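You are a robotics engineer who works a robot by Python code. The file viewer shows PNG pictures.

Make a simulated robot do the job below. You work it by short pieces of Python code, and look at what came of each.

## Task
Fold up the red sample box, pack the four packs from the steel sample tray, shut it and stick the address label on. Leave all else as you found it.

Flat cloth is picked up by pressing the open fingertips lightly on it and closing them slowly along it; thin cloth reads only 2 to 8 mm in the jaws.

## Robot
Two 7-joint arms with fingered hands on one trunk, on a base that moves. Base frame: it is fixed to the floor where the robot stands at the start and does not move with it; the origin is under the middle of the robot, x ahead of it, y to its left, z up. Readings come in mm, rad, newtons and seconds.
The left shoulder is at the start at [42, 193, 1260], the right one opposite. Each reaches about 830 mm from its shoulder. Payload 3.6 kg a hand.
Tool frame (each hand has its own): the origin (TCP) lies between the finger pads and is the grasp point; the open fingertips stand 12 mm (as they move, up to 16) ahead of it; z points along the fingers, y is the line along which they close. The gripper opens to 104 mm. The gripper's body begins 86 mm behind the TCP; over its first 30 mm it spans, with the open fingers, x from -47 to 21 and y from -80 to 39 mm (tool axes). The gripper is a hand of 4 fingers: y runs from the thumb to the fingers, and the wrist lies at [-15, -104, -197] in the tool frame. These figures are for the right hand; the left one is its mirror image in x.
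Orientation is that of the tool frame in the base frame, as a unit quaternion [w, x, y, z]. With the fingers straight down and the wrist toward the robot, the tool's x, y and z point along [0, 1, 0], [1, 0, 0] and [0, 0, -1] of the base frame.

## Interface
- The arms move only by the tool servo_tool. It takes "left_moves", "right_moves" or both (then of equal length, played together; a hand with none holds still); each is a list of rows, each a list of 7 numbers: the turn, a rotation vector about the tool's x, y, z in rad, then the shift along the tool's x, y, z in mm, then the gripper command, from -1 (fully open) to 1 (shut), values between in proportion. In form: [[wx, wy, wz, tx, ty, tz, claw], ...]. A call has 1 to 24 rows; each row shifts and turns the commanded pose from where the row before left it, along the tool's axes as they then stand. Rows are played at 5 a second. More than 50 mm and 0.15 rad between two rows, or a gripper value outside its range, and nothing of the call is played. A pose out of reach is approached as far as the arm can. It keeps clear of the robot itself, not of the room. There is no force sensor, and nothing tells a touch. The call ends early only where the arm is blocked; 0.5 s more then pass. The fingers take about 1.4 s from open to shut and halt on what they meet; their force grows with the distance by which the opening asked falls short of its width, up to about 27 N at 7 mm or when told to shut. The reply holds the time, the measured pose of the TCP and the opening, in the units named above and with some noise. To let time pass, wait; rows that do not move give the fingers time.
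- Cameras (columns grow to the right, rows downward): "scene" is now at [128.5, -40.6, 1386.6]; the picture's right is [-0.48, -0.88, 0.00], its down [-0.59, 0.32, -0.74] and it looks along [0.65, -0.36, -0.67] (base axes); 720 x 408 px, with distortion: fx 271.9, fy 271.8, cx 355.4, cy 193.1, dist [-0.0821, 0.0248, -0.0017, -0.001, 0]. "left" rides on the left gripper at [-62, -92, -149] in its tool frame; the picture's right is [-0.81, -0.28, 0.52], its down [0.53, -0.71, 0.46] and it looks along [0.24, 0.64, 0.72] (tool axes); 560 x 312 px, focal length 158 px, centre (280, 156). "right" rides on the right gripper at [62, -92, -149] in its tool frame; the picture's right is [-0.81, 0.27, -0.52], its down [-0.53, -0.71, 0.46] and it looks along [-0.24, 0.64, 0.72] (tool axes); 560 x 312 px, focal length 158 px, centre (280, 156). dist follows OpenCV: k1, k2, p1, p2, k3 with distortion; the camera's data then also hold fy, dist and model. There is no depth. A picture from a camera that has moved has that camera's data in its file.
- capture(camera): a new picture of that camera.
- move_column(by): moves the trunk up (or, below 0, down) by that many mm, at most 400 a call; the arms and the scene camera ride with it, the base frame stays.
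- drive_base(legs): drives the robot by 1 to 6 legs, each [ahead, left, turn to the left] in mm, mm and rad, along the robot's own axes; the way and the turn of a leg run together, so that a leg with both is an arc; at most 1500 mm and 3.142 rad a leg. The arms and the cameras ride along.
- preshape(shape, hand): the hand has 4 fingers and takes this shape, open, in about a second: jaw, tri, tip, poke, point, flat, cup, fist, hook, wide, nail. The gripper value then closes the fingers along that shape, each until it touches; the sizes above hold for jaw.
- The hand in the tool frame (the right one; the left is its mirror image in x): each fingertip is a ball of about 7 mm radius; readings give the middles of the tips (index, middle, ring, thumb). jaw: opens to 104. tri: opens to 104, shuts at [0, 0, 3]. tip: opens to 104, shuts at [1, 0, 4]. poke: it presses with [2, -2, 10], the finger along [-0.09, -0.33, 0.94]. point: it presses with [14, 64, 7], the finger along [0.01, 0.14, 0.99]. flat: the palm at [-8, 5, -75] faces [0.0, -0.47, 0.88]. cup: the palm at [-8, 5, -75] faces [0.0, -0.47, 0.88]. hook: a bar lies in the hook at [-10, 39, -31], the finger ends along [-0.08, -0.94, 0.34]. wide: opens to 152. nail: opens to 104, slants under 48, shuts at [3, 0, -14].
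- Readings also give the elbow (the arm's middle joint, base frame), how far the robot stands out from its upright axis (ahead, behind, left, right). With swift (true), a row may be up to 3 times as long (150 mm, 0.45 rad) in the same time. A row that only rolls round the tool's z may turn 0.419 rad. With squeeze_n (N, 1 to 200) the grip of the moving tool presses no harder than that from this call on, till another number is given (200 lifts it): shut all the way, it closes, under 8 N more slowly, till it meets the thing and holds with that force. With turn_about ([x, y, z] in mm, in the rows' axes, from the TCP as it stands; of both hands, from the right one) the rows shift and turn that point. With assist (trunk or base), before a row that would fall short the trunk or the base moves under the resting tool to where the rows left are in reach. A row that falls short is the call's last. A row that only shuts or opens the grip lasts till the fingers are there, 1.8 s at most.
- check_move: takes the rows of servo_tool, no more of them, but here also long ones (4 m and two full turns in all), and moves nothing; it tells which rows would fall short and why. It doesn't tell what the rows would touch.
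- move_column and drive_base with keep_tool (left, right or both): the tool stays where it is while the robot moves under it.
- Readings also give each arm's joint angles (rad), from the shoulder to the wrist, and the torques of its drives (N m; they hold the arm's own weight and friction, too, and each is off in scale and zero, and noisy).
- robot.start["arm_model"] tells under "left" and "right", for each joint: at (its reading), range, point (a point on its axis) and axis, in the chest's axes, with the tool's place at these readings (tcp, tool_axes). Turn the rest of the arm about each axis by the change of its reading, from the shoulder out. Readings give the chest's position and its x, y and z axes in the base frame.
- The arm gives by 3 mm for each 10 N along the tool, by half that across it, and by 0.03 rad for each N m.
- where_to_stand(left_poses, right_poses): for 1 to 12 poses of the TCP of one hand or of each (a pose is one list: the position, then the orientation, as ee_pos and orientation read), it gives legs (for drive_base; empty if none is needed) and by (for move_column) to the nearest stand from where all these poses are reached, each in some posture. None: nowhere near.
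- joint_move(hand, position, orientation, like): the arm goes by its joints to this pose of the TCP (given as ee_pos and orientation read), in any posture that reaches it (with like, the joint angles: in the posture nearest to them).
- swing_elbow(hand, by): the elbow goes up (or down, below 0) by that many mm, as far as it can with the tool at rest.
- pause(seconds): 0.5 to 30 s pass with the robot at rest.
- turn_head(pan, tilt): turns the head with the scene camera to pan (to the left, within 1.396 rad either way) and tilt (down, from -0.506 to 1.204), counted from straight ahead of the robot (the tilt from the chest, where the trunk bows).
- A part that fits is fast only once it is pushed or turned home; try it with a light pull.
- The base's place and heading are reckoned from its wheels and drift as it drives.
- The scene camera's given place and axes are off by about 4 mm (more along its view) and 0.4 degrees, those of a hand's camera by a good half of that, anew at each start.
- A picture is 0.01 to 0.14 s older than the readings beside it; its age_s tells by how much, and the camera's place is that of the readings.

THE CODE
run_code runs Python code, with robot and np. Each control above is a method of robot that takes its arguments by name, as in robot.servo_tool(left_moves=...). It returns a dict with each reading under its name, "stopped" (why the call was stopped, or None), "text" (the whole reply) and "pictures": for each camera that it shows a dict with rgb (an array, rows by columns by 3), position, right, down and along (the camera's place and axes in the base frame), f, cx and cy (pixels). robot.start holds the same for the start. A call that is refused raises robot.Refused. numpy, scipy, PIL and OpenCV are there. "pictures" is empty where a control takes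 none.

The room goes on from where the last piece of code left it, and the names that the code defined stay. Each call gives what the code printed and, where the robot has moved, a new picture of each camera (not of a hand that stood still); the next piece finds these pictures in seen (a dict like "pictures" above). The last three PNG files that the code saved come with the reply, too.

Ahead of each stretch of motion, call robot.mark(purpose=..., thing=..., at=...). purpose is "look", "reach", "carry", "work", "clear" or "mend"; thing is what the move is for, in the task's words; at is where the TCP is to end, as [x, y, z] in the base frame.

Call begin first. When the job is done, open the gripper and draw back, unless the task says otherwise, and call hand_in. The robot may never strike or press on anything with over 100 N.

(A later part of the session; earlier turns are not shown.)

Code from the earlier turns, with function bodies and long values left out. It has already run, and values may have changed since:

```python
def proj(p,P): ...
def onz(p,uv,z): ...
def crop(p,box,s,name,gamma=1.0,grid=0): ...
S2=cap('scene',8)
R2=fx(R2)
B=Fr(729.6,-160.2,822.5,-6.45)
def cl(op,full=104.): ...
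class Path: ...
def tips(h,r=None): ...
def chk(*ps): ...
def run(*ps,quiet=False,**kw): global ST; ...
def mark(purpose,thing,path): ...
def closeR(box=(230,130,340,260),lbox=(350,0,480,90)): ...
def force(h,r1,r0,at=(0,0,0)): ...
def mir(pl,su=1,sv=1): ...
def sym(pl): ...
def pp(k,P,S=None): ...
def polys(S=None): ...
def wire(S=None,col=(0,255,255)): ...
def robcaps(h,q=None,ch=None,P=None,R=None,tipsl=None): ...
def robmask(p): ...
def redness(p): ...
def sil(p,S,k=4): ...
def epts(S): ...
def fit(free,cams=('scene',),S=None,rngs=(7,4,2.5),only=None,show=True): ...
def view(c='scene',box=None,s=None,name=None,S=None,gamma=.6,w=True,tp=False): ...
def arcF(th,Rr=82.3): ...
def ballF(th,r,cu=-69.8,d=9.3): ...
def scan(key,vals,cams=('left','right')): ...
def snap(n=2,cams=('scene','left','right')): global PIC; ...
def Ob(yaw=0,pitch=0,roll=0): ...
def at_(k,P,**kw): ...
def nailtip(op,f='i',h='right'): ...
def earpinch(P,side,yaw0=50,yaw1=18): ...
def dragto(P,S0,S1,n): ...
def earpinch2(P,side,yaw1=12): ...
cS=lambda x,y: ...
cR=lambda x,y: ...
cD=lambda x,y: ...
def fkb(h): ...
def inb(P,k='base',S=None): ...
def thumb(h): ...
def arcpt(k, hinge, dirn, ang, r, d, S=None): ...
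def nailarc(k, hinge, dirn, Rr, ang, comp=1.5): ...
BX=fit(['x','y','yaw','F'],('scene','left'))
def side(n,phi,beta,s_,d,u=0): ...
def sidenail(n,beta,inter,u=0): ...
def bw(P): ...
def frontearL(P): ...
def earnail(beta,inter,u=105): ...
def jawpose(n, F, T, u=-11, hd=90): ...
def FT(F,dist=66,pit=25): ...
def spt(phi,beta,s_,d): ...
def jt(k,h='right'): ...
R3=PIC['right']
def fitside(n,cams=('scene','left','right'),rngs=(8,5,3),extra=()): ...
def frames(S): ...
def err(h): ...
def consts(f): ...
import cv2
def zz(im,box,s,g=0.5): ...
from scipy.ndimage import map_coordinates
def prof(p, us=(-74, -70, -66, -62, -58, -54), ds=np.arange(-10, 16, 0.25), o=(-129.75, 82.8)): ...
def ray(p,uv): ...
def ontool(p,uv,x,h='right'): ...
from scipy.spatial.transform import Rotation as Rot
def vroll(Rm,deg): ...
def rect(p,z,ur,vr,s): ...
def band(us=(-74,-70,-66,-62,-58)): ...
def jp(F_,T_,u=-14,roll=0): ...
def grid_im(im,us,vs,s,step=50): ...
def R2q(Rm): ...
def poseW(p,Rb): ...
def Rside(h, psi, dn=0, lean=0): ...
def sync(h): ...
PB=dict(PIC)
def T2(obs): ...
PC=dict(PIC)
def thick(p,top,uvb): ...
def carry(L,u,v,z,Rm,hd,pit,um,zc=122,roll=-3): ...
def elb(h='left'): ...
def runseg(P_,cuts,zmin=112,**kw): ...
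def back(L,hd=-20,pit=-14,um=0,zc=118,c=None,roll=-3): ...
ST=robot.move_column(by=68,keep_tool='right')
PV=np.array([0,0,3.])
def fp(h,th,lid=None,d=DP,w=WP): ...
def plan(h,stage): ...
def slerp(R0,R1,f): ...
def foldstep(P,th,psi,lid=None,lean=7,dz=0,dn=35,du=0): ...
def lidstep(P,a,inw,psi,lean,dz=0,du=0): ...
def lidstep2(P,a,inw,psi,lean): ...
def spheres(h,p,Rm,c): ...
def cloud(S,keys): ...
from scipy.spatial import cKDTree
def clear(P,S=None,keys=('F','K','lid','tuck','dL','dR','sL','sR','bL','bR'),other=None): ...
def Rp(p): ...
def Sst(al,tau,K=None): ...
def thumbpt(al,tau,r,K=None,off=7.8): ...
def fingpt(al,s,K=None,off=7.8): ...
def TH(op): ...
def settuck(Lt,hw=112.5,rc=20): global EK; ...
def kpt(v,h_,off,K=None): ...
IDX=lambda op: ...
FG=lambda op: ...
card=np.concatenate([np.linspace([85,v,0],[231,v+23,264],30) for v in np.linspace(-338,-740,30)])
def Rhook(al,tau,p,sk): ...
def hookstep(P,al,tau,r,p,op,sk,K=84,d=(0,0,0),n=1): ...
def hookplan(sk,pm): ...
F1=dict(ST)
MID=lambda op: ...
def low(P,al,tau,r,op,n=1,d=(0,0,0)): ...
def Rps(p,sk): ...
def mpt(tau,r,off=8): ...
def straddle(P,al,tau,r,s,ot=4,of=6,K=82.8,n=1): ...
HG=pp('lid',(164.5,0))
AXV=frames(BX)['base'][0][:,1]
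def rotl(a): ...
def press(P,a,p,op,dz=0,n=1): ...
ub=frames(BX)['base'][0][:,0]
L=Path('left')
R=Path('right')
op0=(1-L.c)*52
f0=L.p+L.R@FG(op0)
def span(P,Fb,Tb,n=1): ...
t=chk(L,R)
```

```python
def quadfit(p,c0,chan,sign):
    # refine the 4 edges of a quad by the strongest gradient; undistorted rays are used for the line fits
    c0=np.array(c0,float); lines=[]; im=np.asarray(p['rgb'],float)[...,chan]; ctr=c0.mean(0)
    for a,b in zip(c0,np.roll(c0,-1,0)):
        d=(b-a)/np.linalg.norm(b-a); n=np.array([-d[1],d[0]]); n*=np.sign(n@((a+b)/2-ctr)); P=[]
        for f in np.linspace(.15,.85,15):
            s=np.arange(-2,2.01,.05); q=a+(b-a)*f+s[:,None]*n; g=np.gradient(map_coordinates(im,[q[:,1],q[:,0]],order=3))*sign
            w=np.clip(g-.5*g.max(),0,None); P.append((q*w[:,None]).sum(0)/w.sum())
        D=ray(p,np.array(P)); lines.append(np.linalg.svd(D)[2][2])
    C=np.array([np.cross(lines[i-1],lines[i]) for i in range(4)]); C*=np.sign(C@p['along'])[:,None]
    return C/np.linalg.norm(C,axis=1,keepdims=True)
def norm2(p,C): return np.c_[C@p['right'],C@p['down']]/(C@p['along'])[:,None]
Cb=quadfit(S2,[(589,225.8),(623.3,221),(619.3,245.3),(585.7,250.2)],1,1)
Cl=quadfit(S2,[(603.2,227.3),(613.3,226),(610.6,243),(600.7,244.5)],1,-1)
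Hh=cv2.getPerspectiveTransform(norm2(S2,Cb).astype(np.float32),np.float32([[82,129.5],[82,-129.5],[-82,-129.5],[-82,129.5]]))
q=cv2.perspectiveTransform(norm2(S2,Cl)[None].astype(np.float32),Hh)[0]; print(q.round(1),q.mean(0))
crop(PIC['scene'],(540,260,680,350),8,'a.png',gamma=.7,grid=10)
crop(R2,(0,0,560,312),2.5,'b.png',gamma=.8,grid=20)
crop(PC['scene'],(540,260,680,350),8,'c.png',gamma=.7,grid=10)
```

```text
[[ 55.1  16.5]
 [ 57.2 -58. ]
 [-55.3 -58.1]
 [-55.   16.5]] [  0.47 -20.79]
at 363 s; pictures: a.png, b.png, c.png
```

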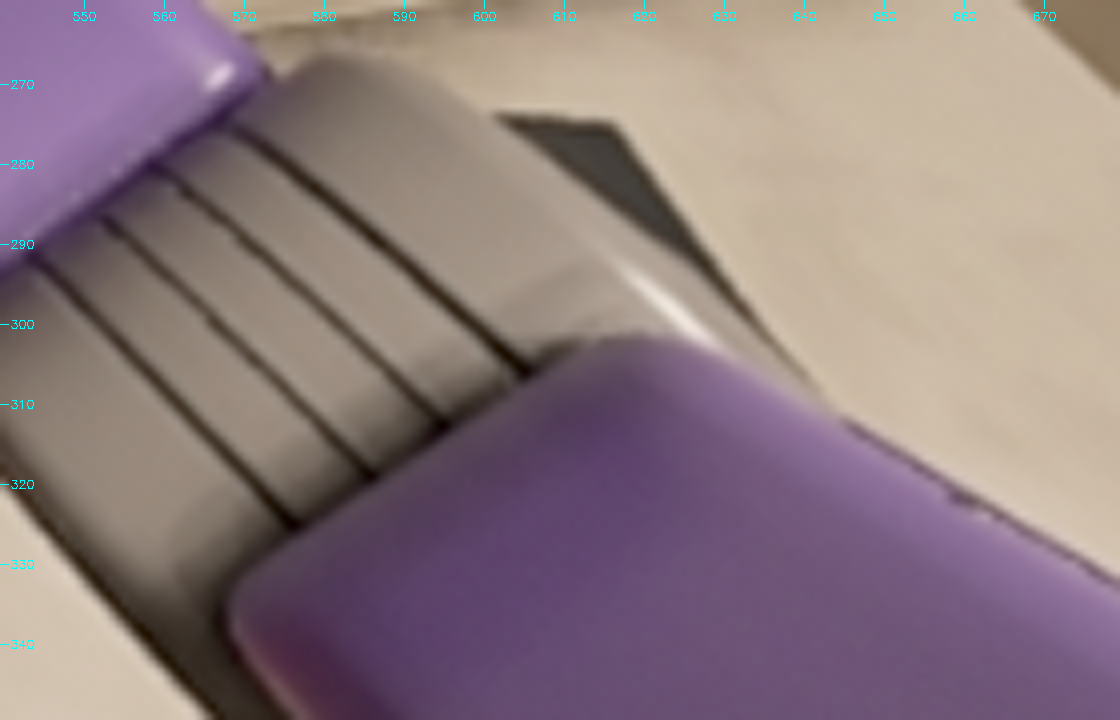

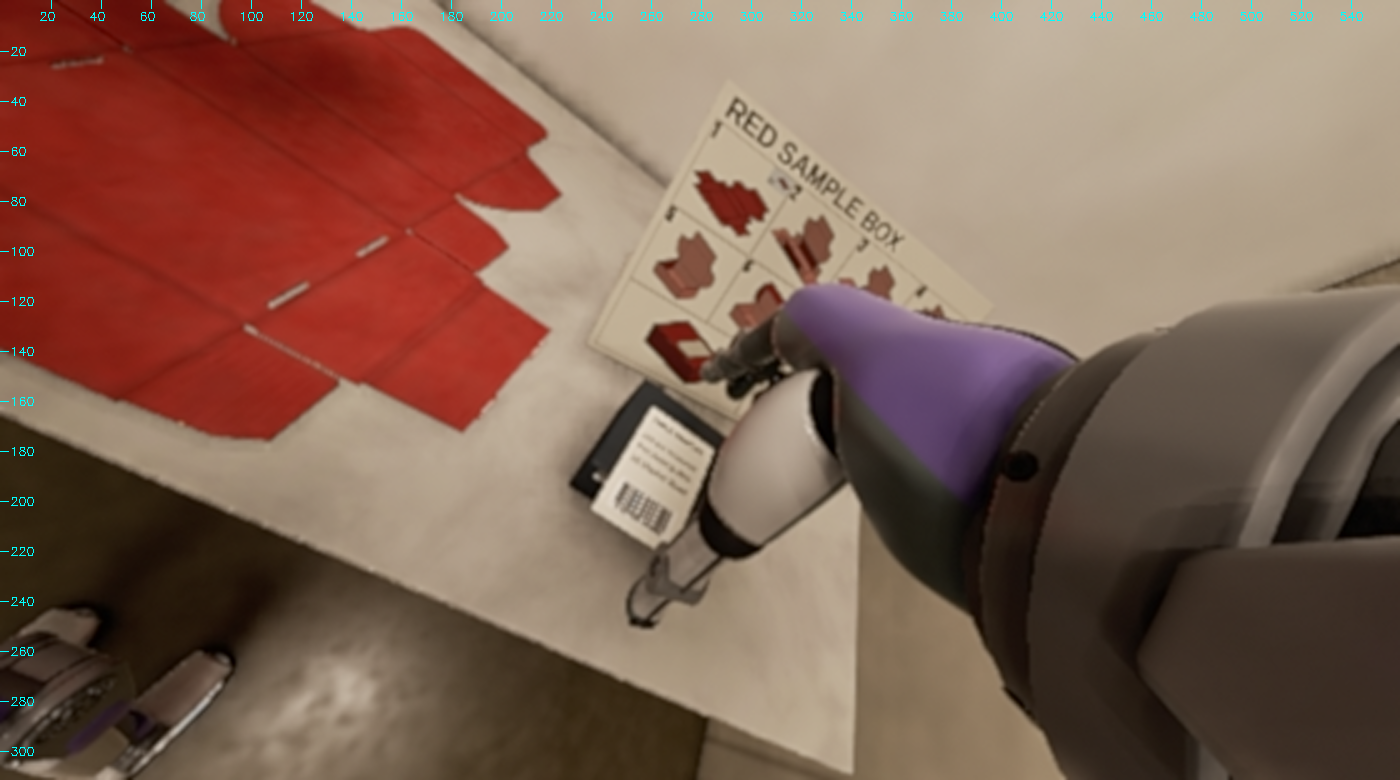

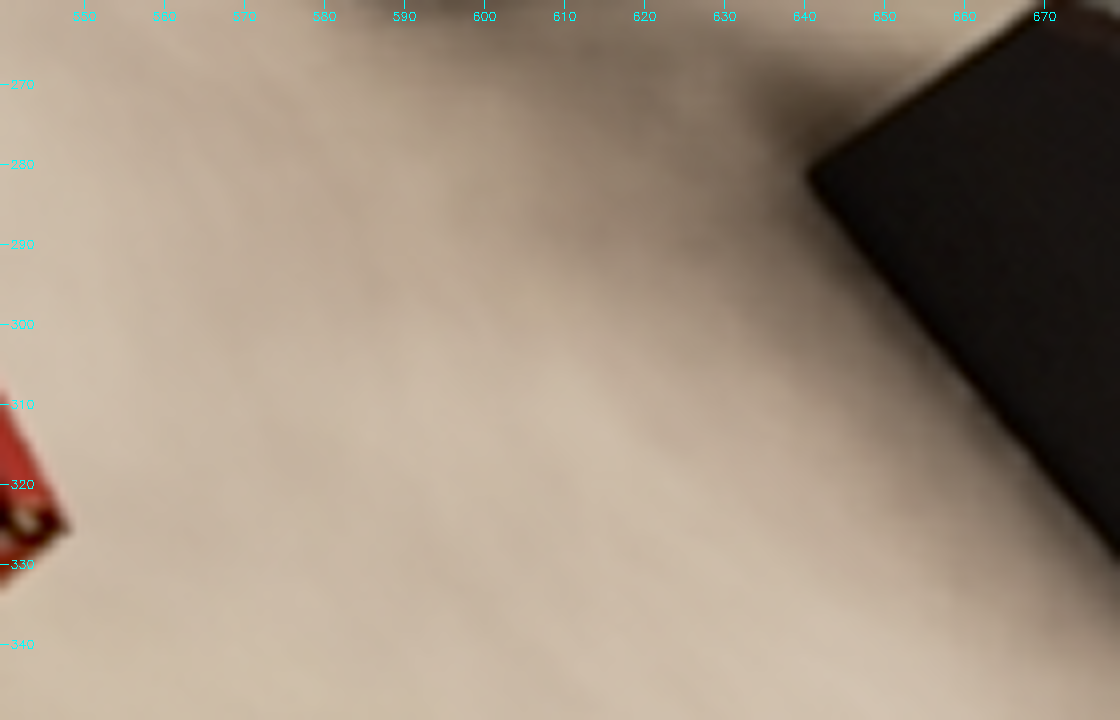

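```python
def Ry(p,yaw):
    a=np.radians(p); y=np.array([np.cos(a),0,np.sin(a)]); z=np.array([np.sin(a),0,-np.cos(a)])
    return Rot.from_euler('z',yaw,degrees=True).as_matrix()@np.c_[np.cross(y,z),y,z]
RG=Ry(64,-3.6); gl=np.array([-90.,-452,77])
L=Path('left'); R=Path('right'); Rl=L.R.copy(); Rr=R.R.copy()
print(np.degrees(Rot.from_matrix(Rr.T@RG).magnitude()))
R.wait(1).by(ub*10+[0,0,4],n=1).by([4,-6,36],n=1)
pre=gl+[-52,3,12]
R.to([60,-130,160],slerp(Rr,RG,.28),cl(56),n=4).to([-60,-290,150],slerp(Rr,RG,.65),cl(44),n=6).to([-138,-410,108],slerp(Rr,RG,.93),cl(38),n=4).to(pre,RG,cl(36),n=2).smooth(2,2)
RW=Ry(8,BX['yaw']-75)
L.by([0,0,-4],n=1).wait(1).by([-2,0,14],c=cl(56),n=1).by([2,10,28],n=1)
L.to([-20,70,160],slerp(Rl,RW,.5),cl(30),n=5).to([20,120,150],RW,cl(6),n=6).smooth(2,3)
clear(R,keys=('F','K','lid','sR'),other=L); t=chk(L,R)
for P in (L,R): a=np.array(P.rows()); print(np.linalg.norm(a[:,:3],axis=1).max().round(3),np.linalg.norm(a[:,3:6],axis=1).max().round())
X=np.concatenate([np.c_[spheres('right',*k)] for k in R.k])
disp=np.array(np.meshgrid(np.arange(-75,36,5.),np.arange(-522,-399,5.),[40,75.])).reshape(3,-1).T; lab=np.array(np.meshgrid(np.arange(-108,8,4.),np.arange(-499,-418,4.),[77.])).reshape(3,-1).T
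print('card',(cKDTree(card).query(X[:,:3])[0]-X[:,3]).min(),'disp',(cKDTree(disp).query(X[:,:3])[0]-X[:,3]).min(),'label',(cKDTree(lab).query(X[:,:3])[0]-X[:,3]).min(),'low',(X[:,2]-X[:,3]).min())
R2_=Path('right'); R2_.k=list(R.k); R2_.p,R2_.R,R2_.c=R.k[-1]; R2_.to(gl,n=2); chk(R2_)
```

```text
110.01371353104881
0 [91.  1. 68.] op 70 K -1 sph 1  other 104
1 [101.   2.  72.] op 70 lid 9 sph 1  other 115
2 [100. -14. 100.] op 70 lid 11 sph 0  other 112
3 [ 93. -37. 120.] op 66 lid 24 sph 15  other 99
4 [ 83. -67. 134.] op 63 lid 35 sph 15  other 91
5 [ 71. -98. 146.] op 60 sR 48 sph 15  other 93
6 [  57. -128.  155.] op 56 sR 62 sph 15  other 110
7 [  39. -156.  157.] op 54 lid 73 sph 0  other 136
8 [  20. -183.  157.] op 52 sR 80 sph 0  other 167
9 [   0. -210.  155.] op 50 sR 92 sph 0  other 203
10 [ -20. -237.  153.] op 48 sR 109 sph 0  other 240
11 [ -40. -264.  151.] op 46 sR 130 sph 0  other 280
12 [ -60. -291.  147.] op 44 sR 152 sph 0  other 322
13 [ -79. -320.  139.] op 42 sR 176 sph 0  other 367
14 [ -99. -350.  129.] op 41 sR 204 sph 0  other 413
15 [-117. -379.  119.] op 40 sR 234 sph 0  other 450
16 [-131. -406.  108.] op 38 sR 263 sph 0  other 484
17 [-139. -429.   99.] op 37 sR 287 sph 0  other 511
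18 [-142. -449.   89.] op 36 sR 308 sph 0  other 533
check 19 : every row is in reach
left fingertips at the last pose, as now bent (base frame): [[764.0, -76.0, 974.0], [781.0, -73.0, 974.0], [796.0, -64.0, 977.0], [755.0, -14.0, 966.0]]
right fingertips at the last pose, as now bent (base frame): [[561.0, -589.0, 948.0], [558.0, -605.0, 948.0], [552.0, -620.0, 951.0], [524.0, -589.0, 875.0]]
0.137 24.0
0.134 37.0
card 165.74834153070873 disp 54.44805099499838 label 30.277647950813893 low 26.884535102334837
check 21 : every row is in reach
right fingertips at the last pose, as now bent (base frame): [[612.0, -598.0, 936.0], [609.0, -613.0, 936.0], [604.0, -629.0, 939.0], [575.0, -598.0, 863.0]]
at 363 s; pictures: scene
```

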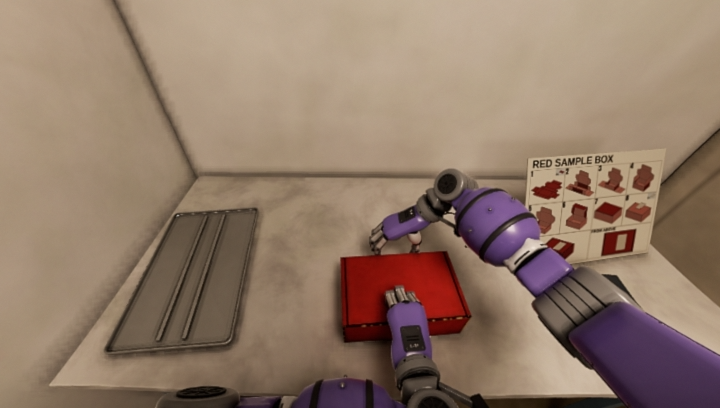

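```python
clear(L,keys=('F','K','lid','sL'))
KL=list(L.k);KR=list(R.k)
def sub(h,K,i0,i1):
    P=Path(h); P.k=list(K[i0:i1]); P.p,P.R,P.c=P.k[-1]; return P
L=sub('left',KL,0,1);R=sub('right',KR,0,1)
mark('work','lid of the red sample box',L); run(L,quiet=True); print(tips('left').round(1),err('left'))
L=sub('left',KL,2,5);R=sub('right',KR,1,4)
mark('clear','red sample box',L); run(L,R)
snap(2)
S=fit(['x','y','yaw','K','lid','F'],cams=('scene','left','right'),rngs=(6,4,3))
view('scene',box=(320,220,500,360),s=6,S=S,name='s.png',w=False);view('left',box=(160,60,520,312),s=3.5,S=S,name='l.png',w=False)
```

```text
0 [-67.  -2.  70.] op 44 lid -6 sph 10 
1 [-67.  -2.  70.] op 44 lid -6 sph 10 
2 [-69.  -2.  84.] op 56 F 8 sph 15 
3 [-64.   9. 105.] op 56 F 2 sph 15 
4 [-57.  20. 120.] op 51 lid 10 sph 15 
5 [-48.  33. 131.] op 46 lid 23 sph 15 
6 [-39.  45. 141.] op 40 lid 35 sph 15 
7 [-30.  57. 150.] op 35 lid 46 sph 15 
8 [-21.  68. 156.] op 30 lid 54 sph 15 
9 [-14.  78. 158.] op 26 lid 57 sph 15 
10 [ -7.  87. 157.] op 22 lid 58 sph 15 
11 [ -0.  95. 155.] op 18 lid 57 sph 15 
12 [  7. 103. 153.] op 14 lid 57 sph 15 
13 [ 13. 112. 152.] op 10 lid 56 sph 15 
14 [ 20. 120. 150.] op 6 lid 56 sph 5 
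15 [ 20. 120. 150.] op 6 lid 56 sph 5 
16 [ 20. 120. 150.] op 6 lid 56 sph 5 
17 [ 20. 120. 150.] op 6 lid 56 sph 5 
18 [ 20. 120. 150.] op 6 lid 56 sph 5 
[[-41.2  -3.4  87.1]
 [-40.2  13.3  88.4]
 [-49.6  29.8  88.5]
 [-90.4  -1.7  57.3]] [-2.39  1.88  3.25]
t 364.5 stopped None chest [330.5, -25.6, 1311.7]
left tcp [-58.13  21.91 120.3 ] err [-1.23  1.69 -0.06] rot [0.18 0.11 0.14] op 49.8 jaw
   tips [[-28.1, 14.3, 133.3], [-27.1, 31.8, 135.0], [-28.8, 48.2, 138.1], [-83.7, 23.9, 101.1]] 
   local [[-6.1, 32.8, 4.2], [11.4, 33.7, 3.4], [27.9, 33.1, -0.1], [0.5, -31.9, 3.4]] 
   q [0.606, 0.232, -1.518, 1.981, -0.696, -1.635, 1.37] tq [8.44, -5.57, 3.15, 6.82, -1.24, 0.1, 0.13] elbow [-256.  327.  213.]
right tcp [ 93.79 -36.49 122.8 ] err [0.82 0.66 2.9 ] rot [-0.33 -0.21  0.09] op 65.5 jaw
   tips [[91.0, 3.2, 120.6], [108.0, 3.1, 121.6], [124.2, 2.8, 126.4], [90.4, -76.2, 117.5]] 
   local [[6.1, 39.2, 4.0], [-10.9, 40.4, 4.2], [-27.4, 41.6, 0.5], [0.6, -40.1, 3.0]] 
   q [0.85, 0.527, -0.611, 1.319, -1.768, 1.347, 1.988] tq [11.11, 3.49, 3.06, 5.38, 0.72, -0.27, 0.07] elbow [-188. -240.  292.]
{'x': 3.4, 'y': -0.8, 'yaw': 3.6, 'K': 89.6, 'lid': 86.9, 'F': 87.1} n [293, 197, 212] med 0.29
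at 364 s; pictures: scene, right, left, s.png, l.png
```

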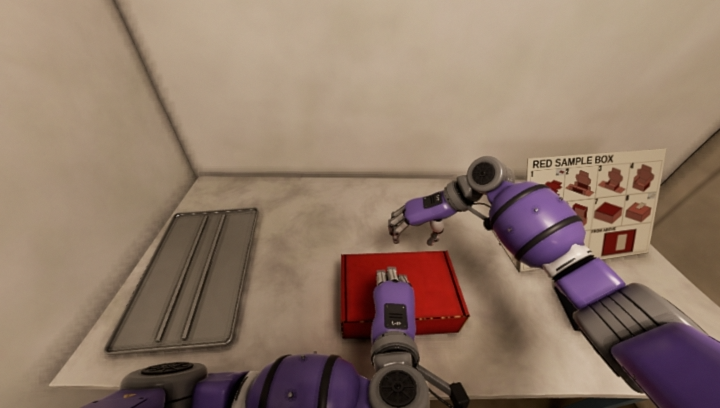

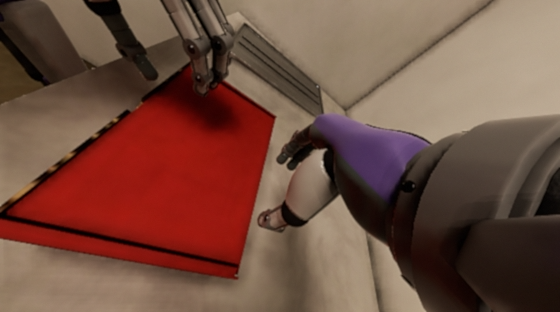

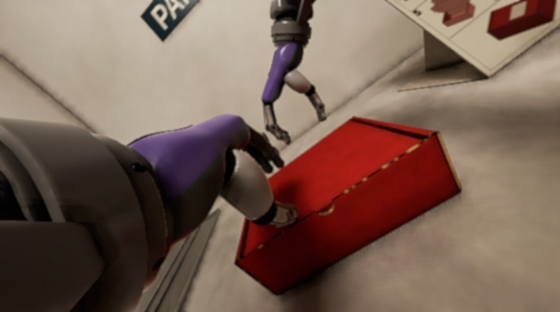

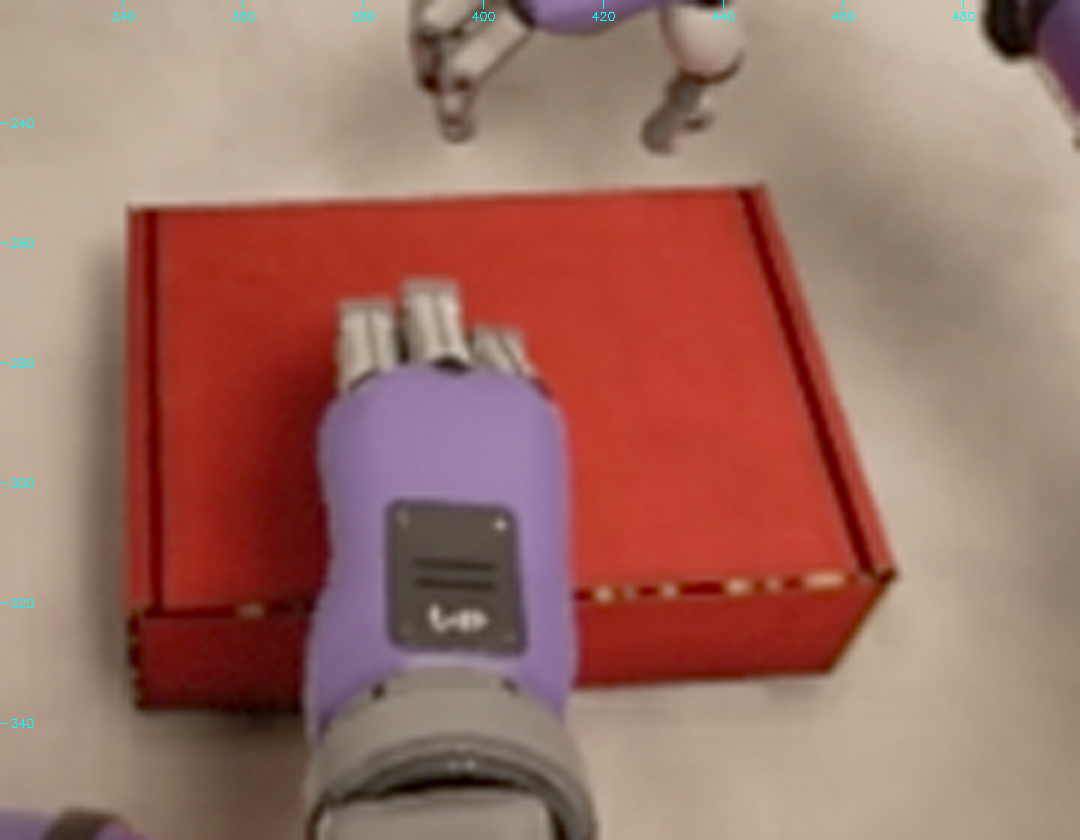

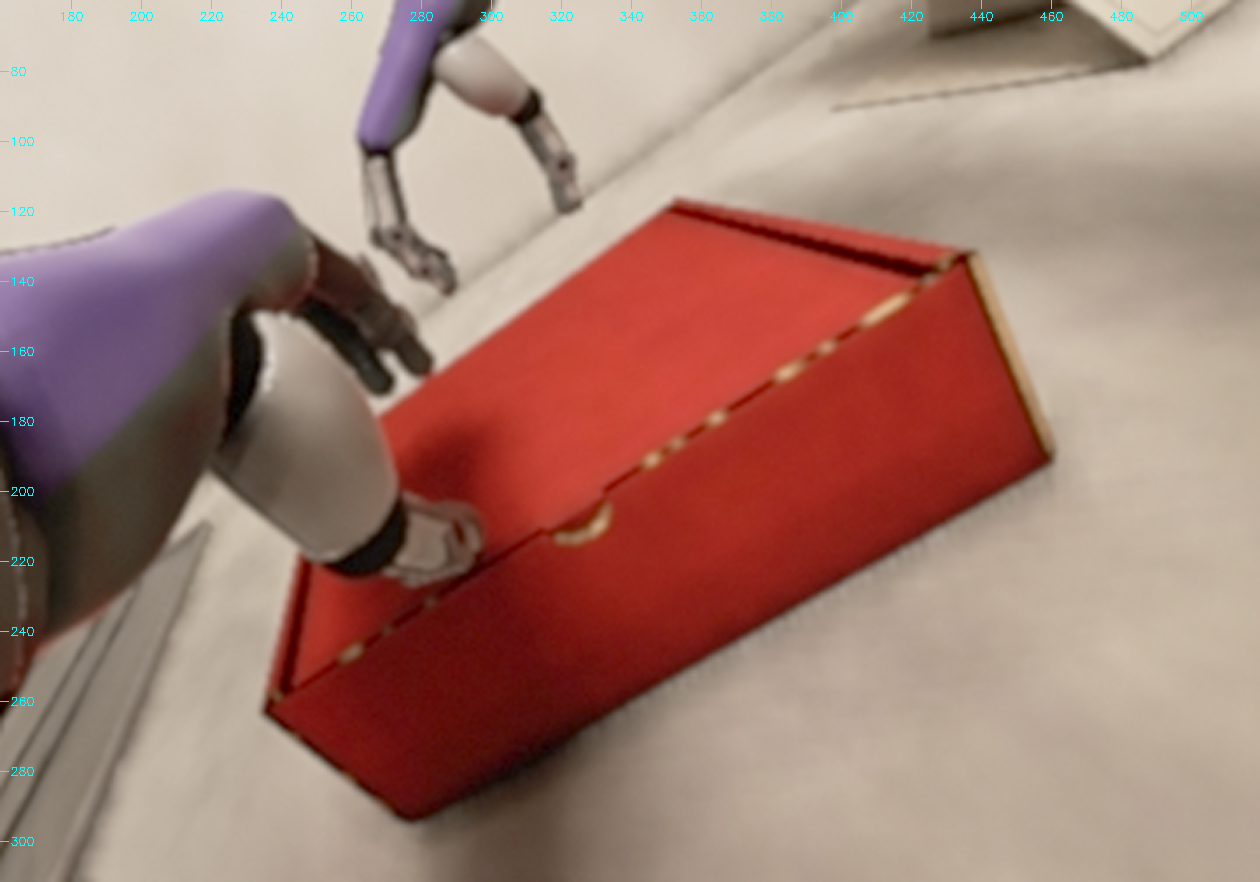

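```python
BX.update(x=3.2,y=-.8,yaw=3.7,K=89.5,lid=92.3,F=88.5)
L=sub('left',KL,5,15);R=sub('right',KR,4,19)
mark('reach','address label',R); run(L,R)
snap(3); PL1=dict(PIC)
S=fit(['x','y','yaw','K','F'],cams=('scene','left'),rngs=(6,4,3))
crop(PIC['scene'],(540,260,700,380),7,'s.png',gamma=.7,grid=10)
crop(PIC['right'],(140,60,380,260),5,'r.png',gamma=.7,grid=10)
view('left',S=S,name='l.png')
```

```text
t 368.0 stopped None chest [330.2, -25.7, 1312.2]
left tcp [ 19.44 122.66 151.3 ] err [-0.56  2.66  1.3 ] rot [0.02 0.04 0.16] op 6.7 jaw
   tips [[17.2, 111.0, 149.2], [33.2, 117.0, 149.2], [49.1, 123.1, 152.8], [15.5, 132.7, 146.7]] 
   local [[-6.1, 9.8, 3.5], [11.0, 9.7, 3.5], [28.0, 9.9, -0.1], [-0.2, -11.3, 3.1]] 
   q [1.599, 0.728, -1.941, 1.812, 1.555, -0.391, -0.236] tq [16.04, 0.21, 5.36, 1.23, 0.15, 0.72, 0.1] elbow [-155.  475.  449.]
right tcp [-138.96 -449.76   89.6 ] err [ 3.04 -0.76  0.6 ] rot [ 0.06 -0.42  0.32] op 37.2 jaw
   tips [[-124.2, -444.6, 110.7], [-124.9, -461.7, 110.5], [-129.4, -477.5, 112.1], [-148.1, -449.1, 65.4]] 
   local [[6.0, 25.2, 3.9], [-11.1, 25.2, 4.3], [-27.1, 25.1, 0.3], [0.1, -25.8, 2.2]] 
   q [-0.209, 0.281, 0.976, 1.141, -0.693, 1.157, 1.073] tq [-1.76, 11.12, 1.7, 6.92, 0.74, 0.36, 0.19] elbow [-471. -214.  205.]
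{'x': 2.8, 'y': 2.4, 'yaw': 3.4, 'K': 89.4, 'F': 90.4} n [267, 218] med 0.43
at 368 s; pictures: scene, right, left, s.png, r.png, l.png
```

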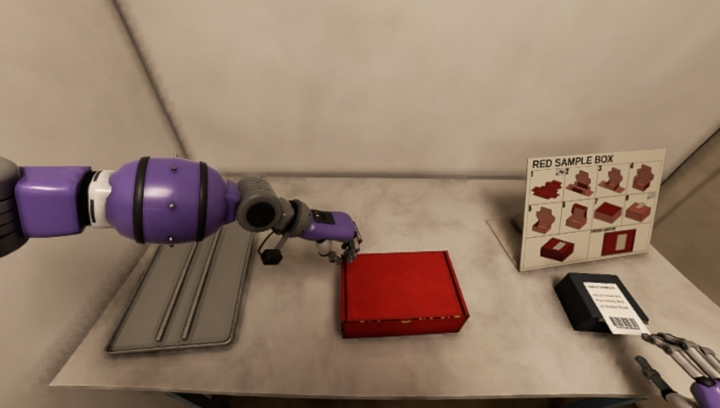

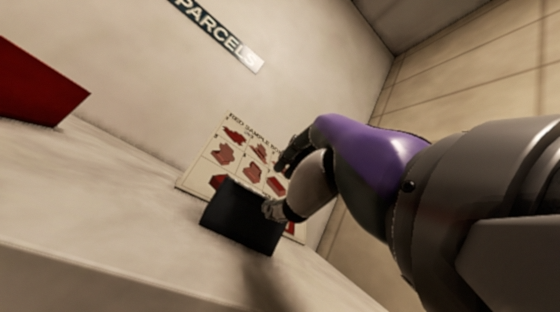

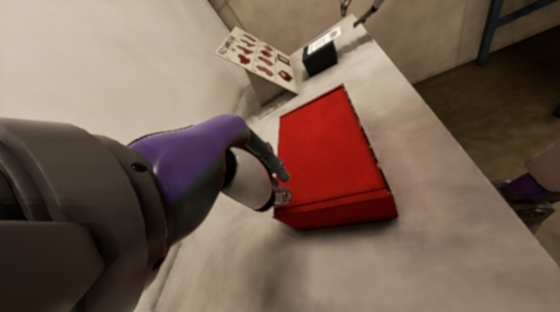

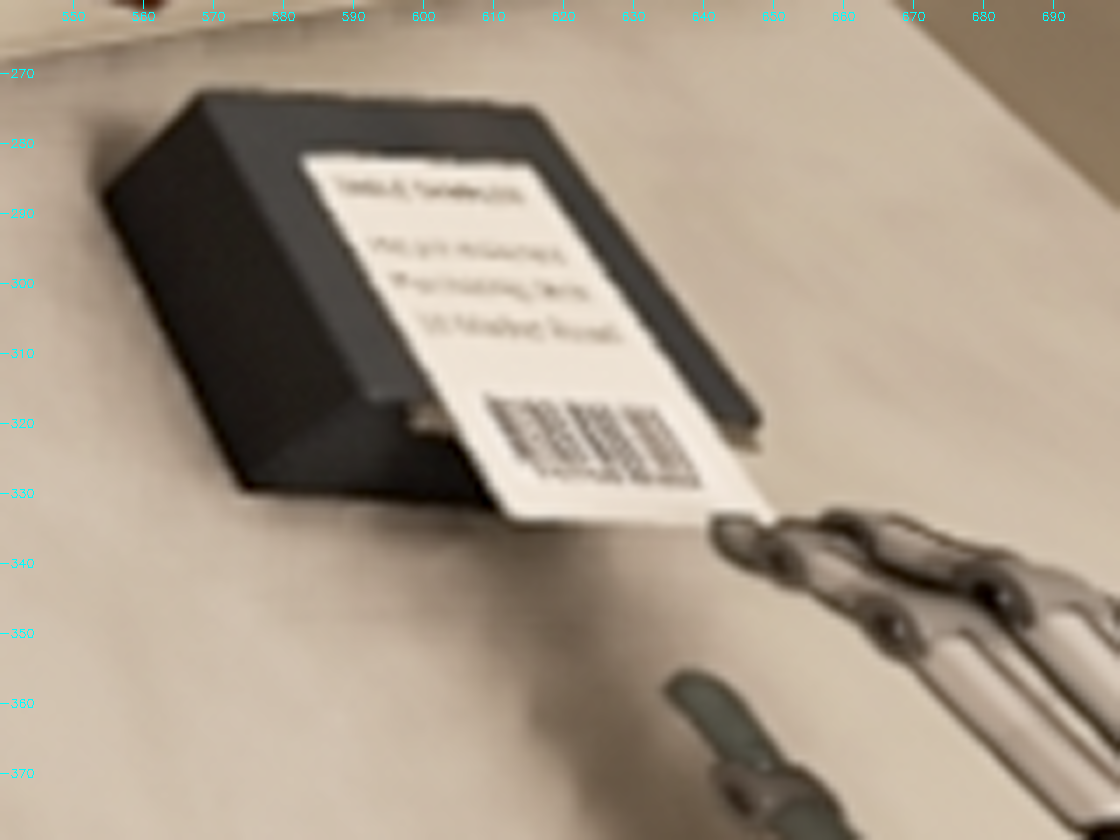

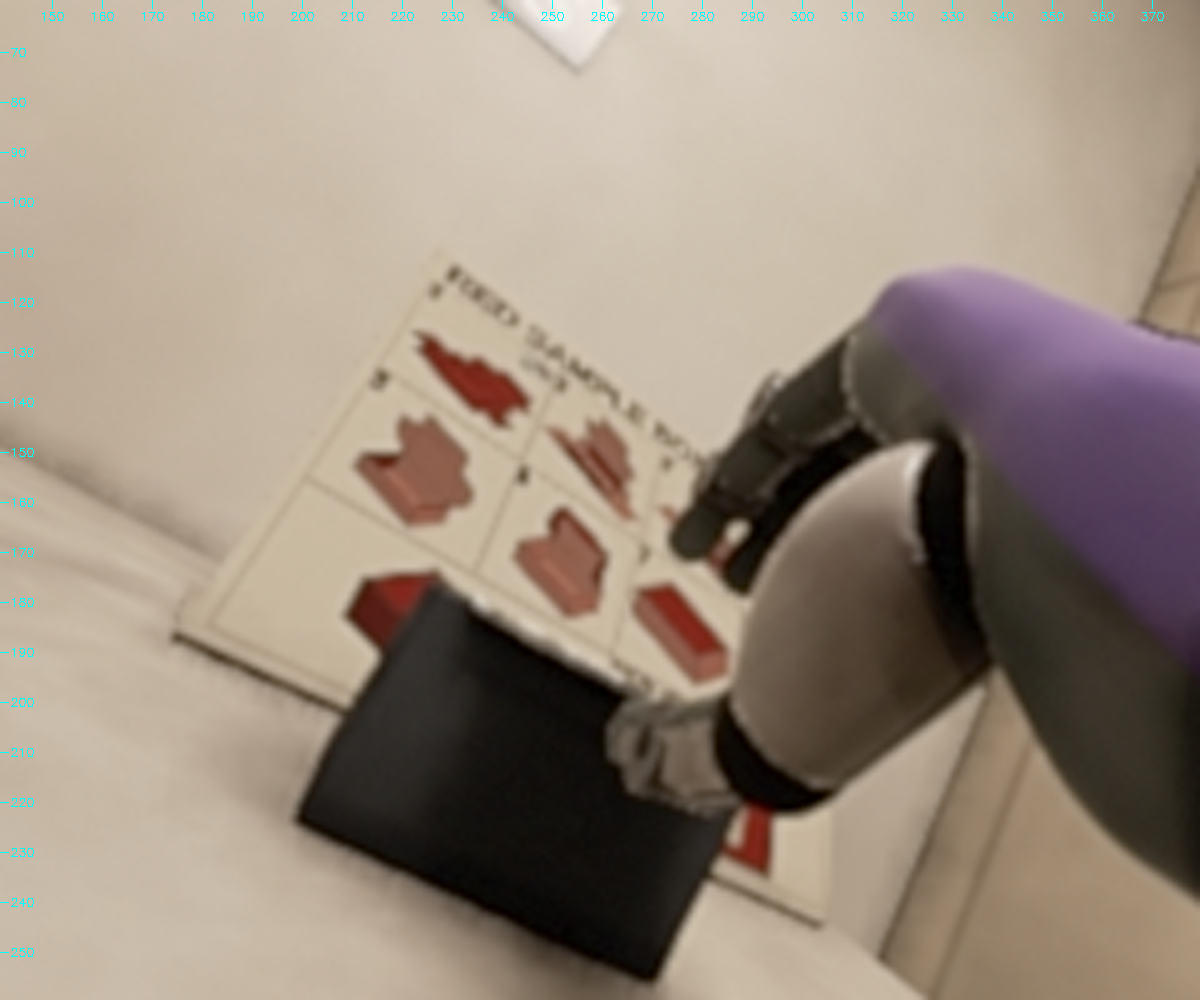

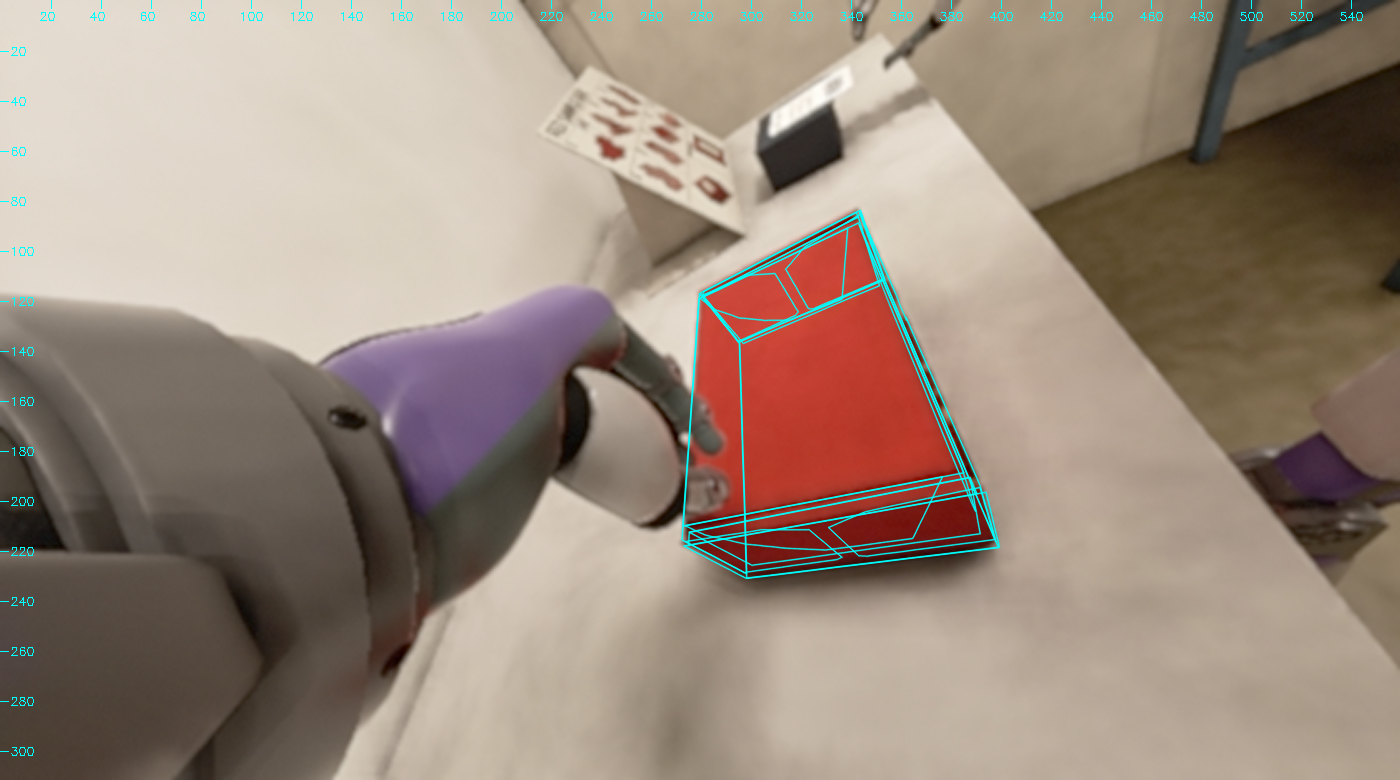

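```python
pr=PIC['right']; ps=PIC['scene']; print(B.b(pr['position']))
for uv in ((236,180.5),(246,186),(258,192),(228,176),(199,223),(270,255)):
    d=ray(pr,np.array(uv,float))[0]@B.R; c=B.b(pr['position'])
    print(uv,[ (c+d*(u-c[0])/d[0]).round(1).tolist() for u in (-105,-70)])
SCn=[(582.3,281.7),(615.2,283),(650.5,334.6),(611.7,333.4)]
for z in (70,73,76,79): print(z,B.b(onz(ps,np.array(SCn),822.5+z)).round(1).tolist())
print('disp top',B.b(onz(ps,np.array([(568.5,272.7),(615.7,275),(648.5,319),(591.5,316.5)]),822.5+72)).round(1).tolist(),'foot',B.b(onz(ps,np.array([(554.2,287.5),(574,329.5)]),822.5)).round(1).tolist())
print(proj(ps,B.w(tips('right'))))
crop(PIC['right'],(215,160,305,240),12,'r.png',gamma=.7,grid=10)
```

```text
[-308.65 -378.37   70.1 ]
(236, 180.5) [[-105.0, -411.1, 70.8], [-70.0, -416.7, 71.0]]
(246, 186) [[-105.0, -425.6, 70.9], [-70.0, -433.7, 71.1]]
(258, 192) [[-105.0, -443.5, 71.7], [-70.0, -454.7, 72.0]]
(228, 176) [[-105.0, -399.8, 70.9], [-70.0, -403.5, 71.0]]
(199, 223) [[-105.0, -400.6, 11.0], [-70.0, -404.4, 0.9]]
(270, 255) [[-105.0, -500.2, 9.6], [-70.0, -521.1, -0.8]]
70 [[10.6, -430.1, 70.0], [6.3, -507.9, 70.0], [-107.4, -497.2, 70.0], [-105.4, -420.2, 70.0]]
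73 [[8.8, -427.3, 73.0], [4.5, -504.6, 73.0], [-108.5, -494.0, 73.0], [-106.5, -417.4, 73.0]]
76 [[7.1, -424.4, 76.0], [2.8, -501.3, 76.0], [-109.6, -490.7, 76.0], [-107.6, -414.6, 76.0]]
79 [[5.3, -421.6, 79.0], [1.1, -498.0, 79.0], [-110.7, -487.5, 79.0], [-108.7, -411.8, 79.0]]
disp top [[33.7, -408.4, 72.0], [26.1, -522.1, 72.0], [-77.6, -516.7, 72.0], [-71.8, -398.6, 72.0]] foot [[36.2, -411.2, 0.0], [-69.6, -403.0, 0.0]]
[[646.52 335.61]
 [656.13 336.16]
 [668.03 338.78]
 [641.38 358.27]]
at 368 s; pictures: r.png
```

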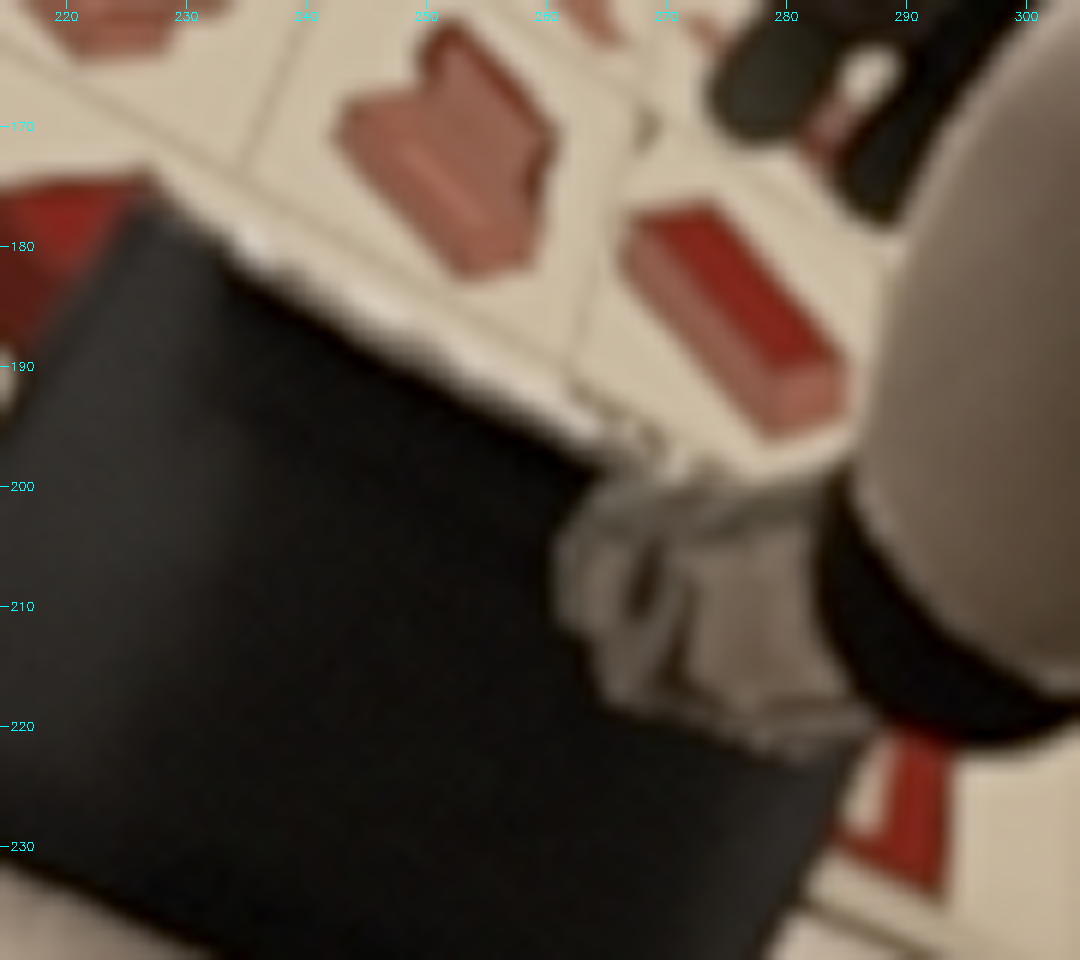

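```python
R=Path('right'); RG=Ry(64,-4)
g=np.array([-93.5,-457.5,70.5])
R.to(g+[-28,2,4],RG,at=PV,n=1).to(g+[-10,.7,.5],c=cl(30),at=PV,n=1).to(g,c=cl(24),at=PV,n=1).wait(1).to(c=1,n=1)
t=chk(R)
if 'every row' in t:
    mark('reach','address label',R); run(R,squeeze_n=10); F2=dict(ST)
    snap(3)
    crop(PIC['scene'],(540,260,700,380),7,'s.png',gamma=.7,grid=10)
    crop(PIC['right'],(180,110,360,260),6,'r.png',gamma=.7,grid=10)
    crop(PIC['left'],(280,0,400,90),8,'l.png',gamma=.7,grid=10)
```

```text
check 5 : every row is in reach
right fingertips at the last pose, as now bent (base frame): [[599.0, -600.0, 917.0], [596.0, -617.0, 917.0], [589.0, -632.0, 918.0], [575.0, -602.0, 871.0]]
t 370.8 stopped None chest [330.0, -25.1, 1312.2]
right tcp [ -94.64 -457.23   76.3 ] err [1.55 0.09 4.48] rot [-0.04 -0.65  0.27] op 0.1 jaw
   tips [[-87.9, -452.3, 78.4], [-90.0, -468.8, 80.6], [-95.2, -484.7, 79.6], [-95.6, -456.2, 68.9]] 
   local [[5.4, 4.7, 4.9], [-11.2, 6.2, 3.0], [-27.5, 3.5, -0.3], [1.0, -7.1, 2.2]] 
   q [-0.08, 0.344, 0.918, 0.988, -0.707, 1.148, 1.005] tq [-0.92, 10.96, 0.91, 4.2, -0.05, -0.05, 0.02] elbow [-433. -230.  204.]
at 371 s; pictures: scene, right, s.png, r.png, l.png
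```

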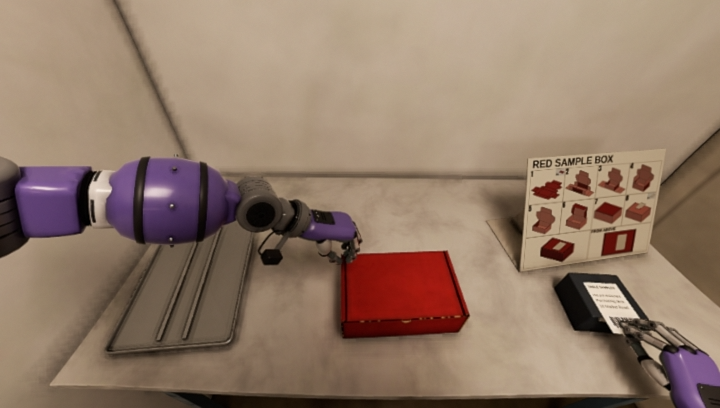

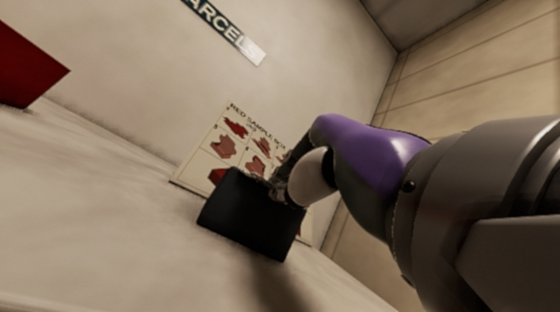

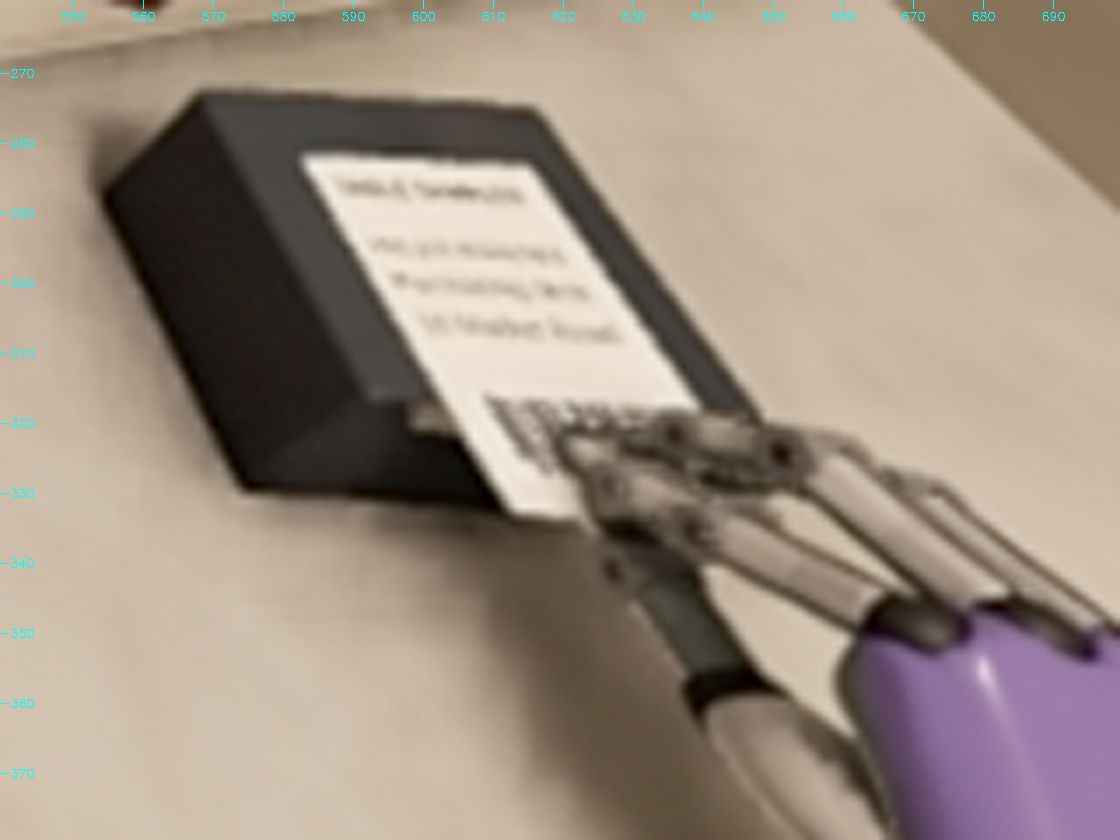

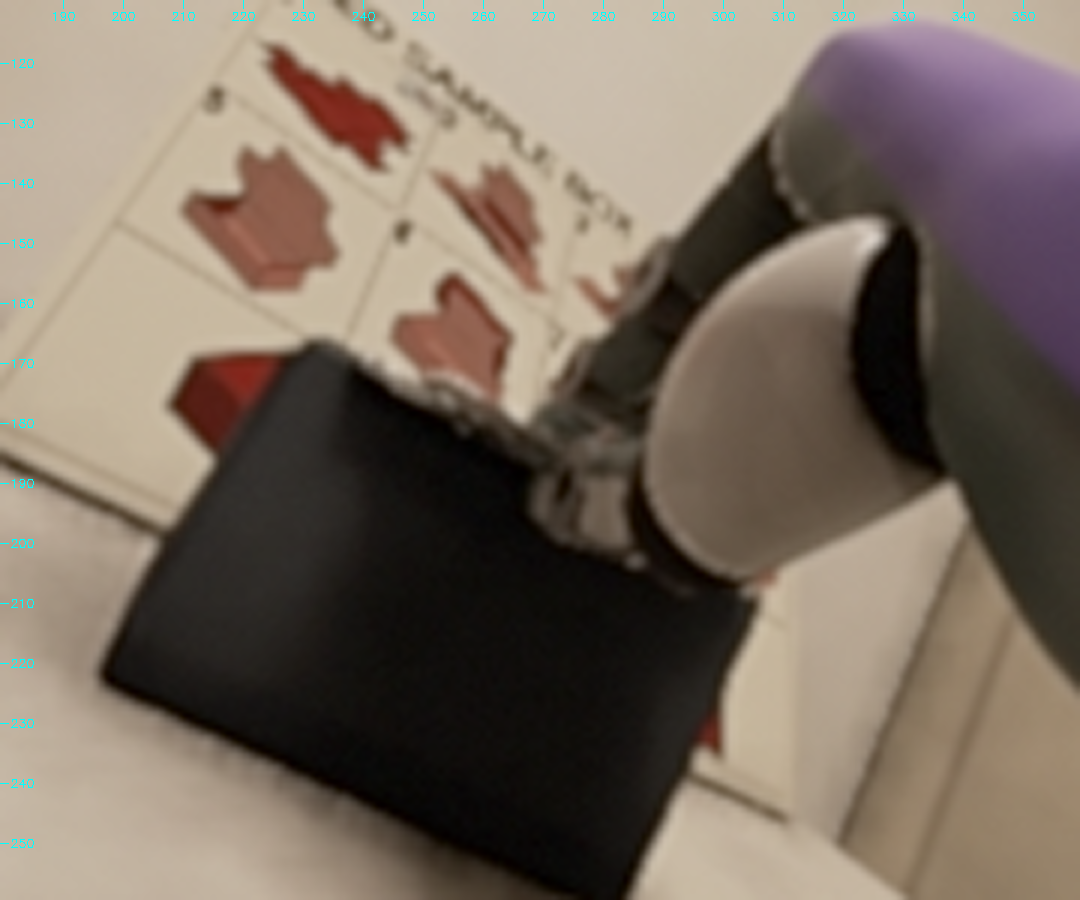

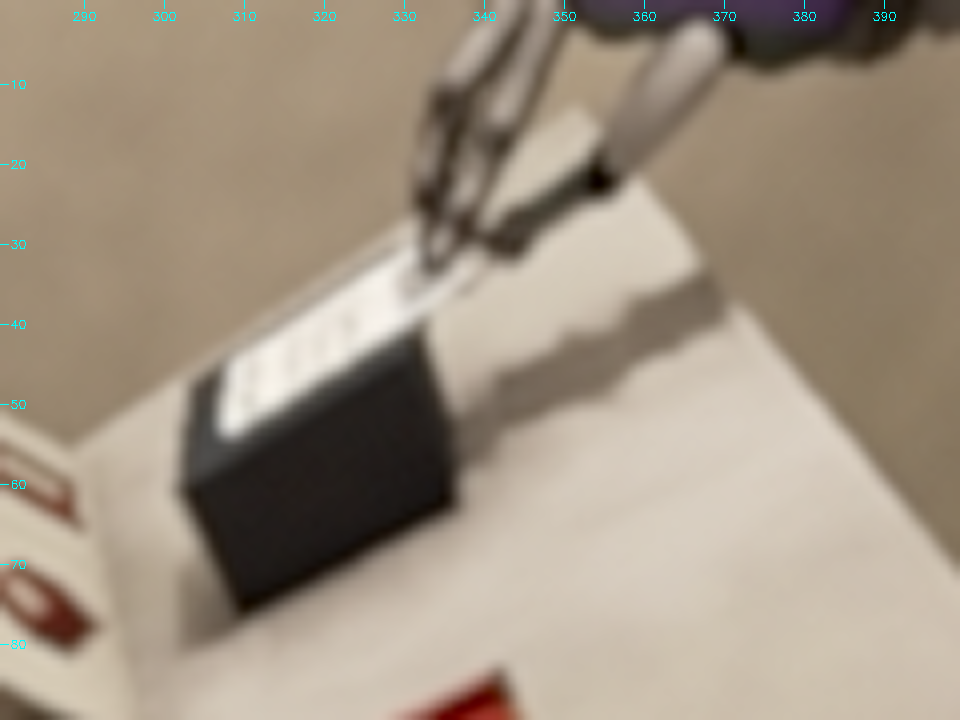

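```python
R=Path('right')
R.by([-3,0,8],n=1).by([-6,.4,12],n=1).by([-7,.5,14],n=1)
mark('carry','address label',R); run(R); print(force('right',ST,F2))
snap(3)
crop(PIC['scene'],(540,250,700,370),7,'s.png',gamma=.7,grid=10)
crop(PIC['right'],(180,110,360,260),6,'r.png',gamma=.7,grid=10)
crop(PIC['left'],(280,0,400,90),8,'l.png',gamma=.7,grid=10)
```

```text
t 371.8 stopped None chest [330.2, -25.5, 1312.1]
right tcp [-111.3  -454.88  108.7 ] err [0.89 1.53 2.88] rot [ 0.08 -0.24  0.07] op 0.1 jaw
   tips [[-106.0, -449.9, 108.9], [-106.7, -466.4, 113.0], [-113.8, -482.0, 110.3], [-112.4, -455.0, 101.1]] 
   local [[5.3, 2.3, 4.4], [-11.2, 6.2, 3.0], [-27.2, 1.2, -1.3], [-0.2, -7.3, 2.3]] 
   q [-0.183, 0.295, 0.955, 1.213, -0.724, 1.065, 1.126] tq [-0.67, 11.92, 2.03, 6.7, 0.92, 0.43, 0.13] elbow [-463. -217.  208.]
(array([ 1.88, -0.27, -5.22]), array([-0.46, -0.52, -0.15,  0.84,  0.01, -0.07,  0.02]))
at 372 s; pictures: scene, right, s.png, r.png, l.png
```

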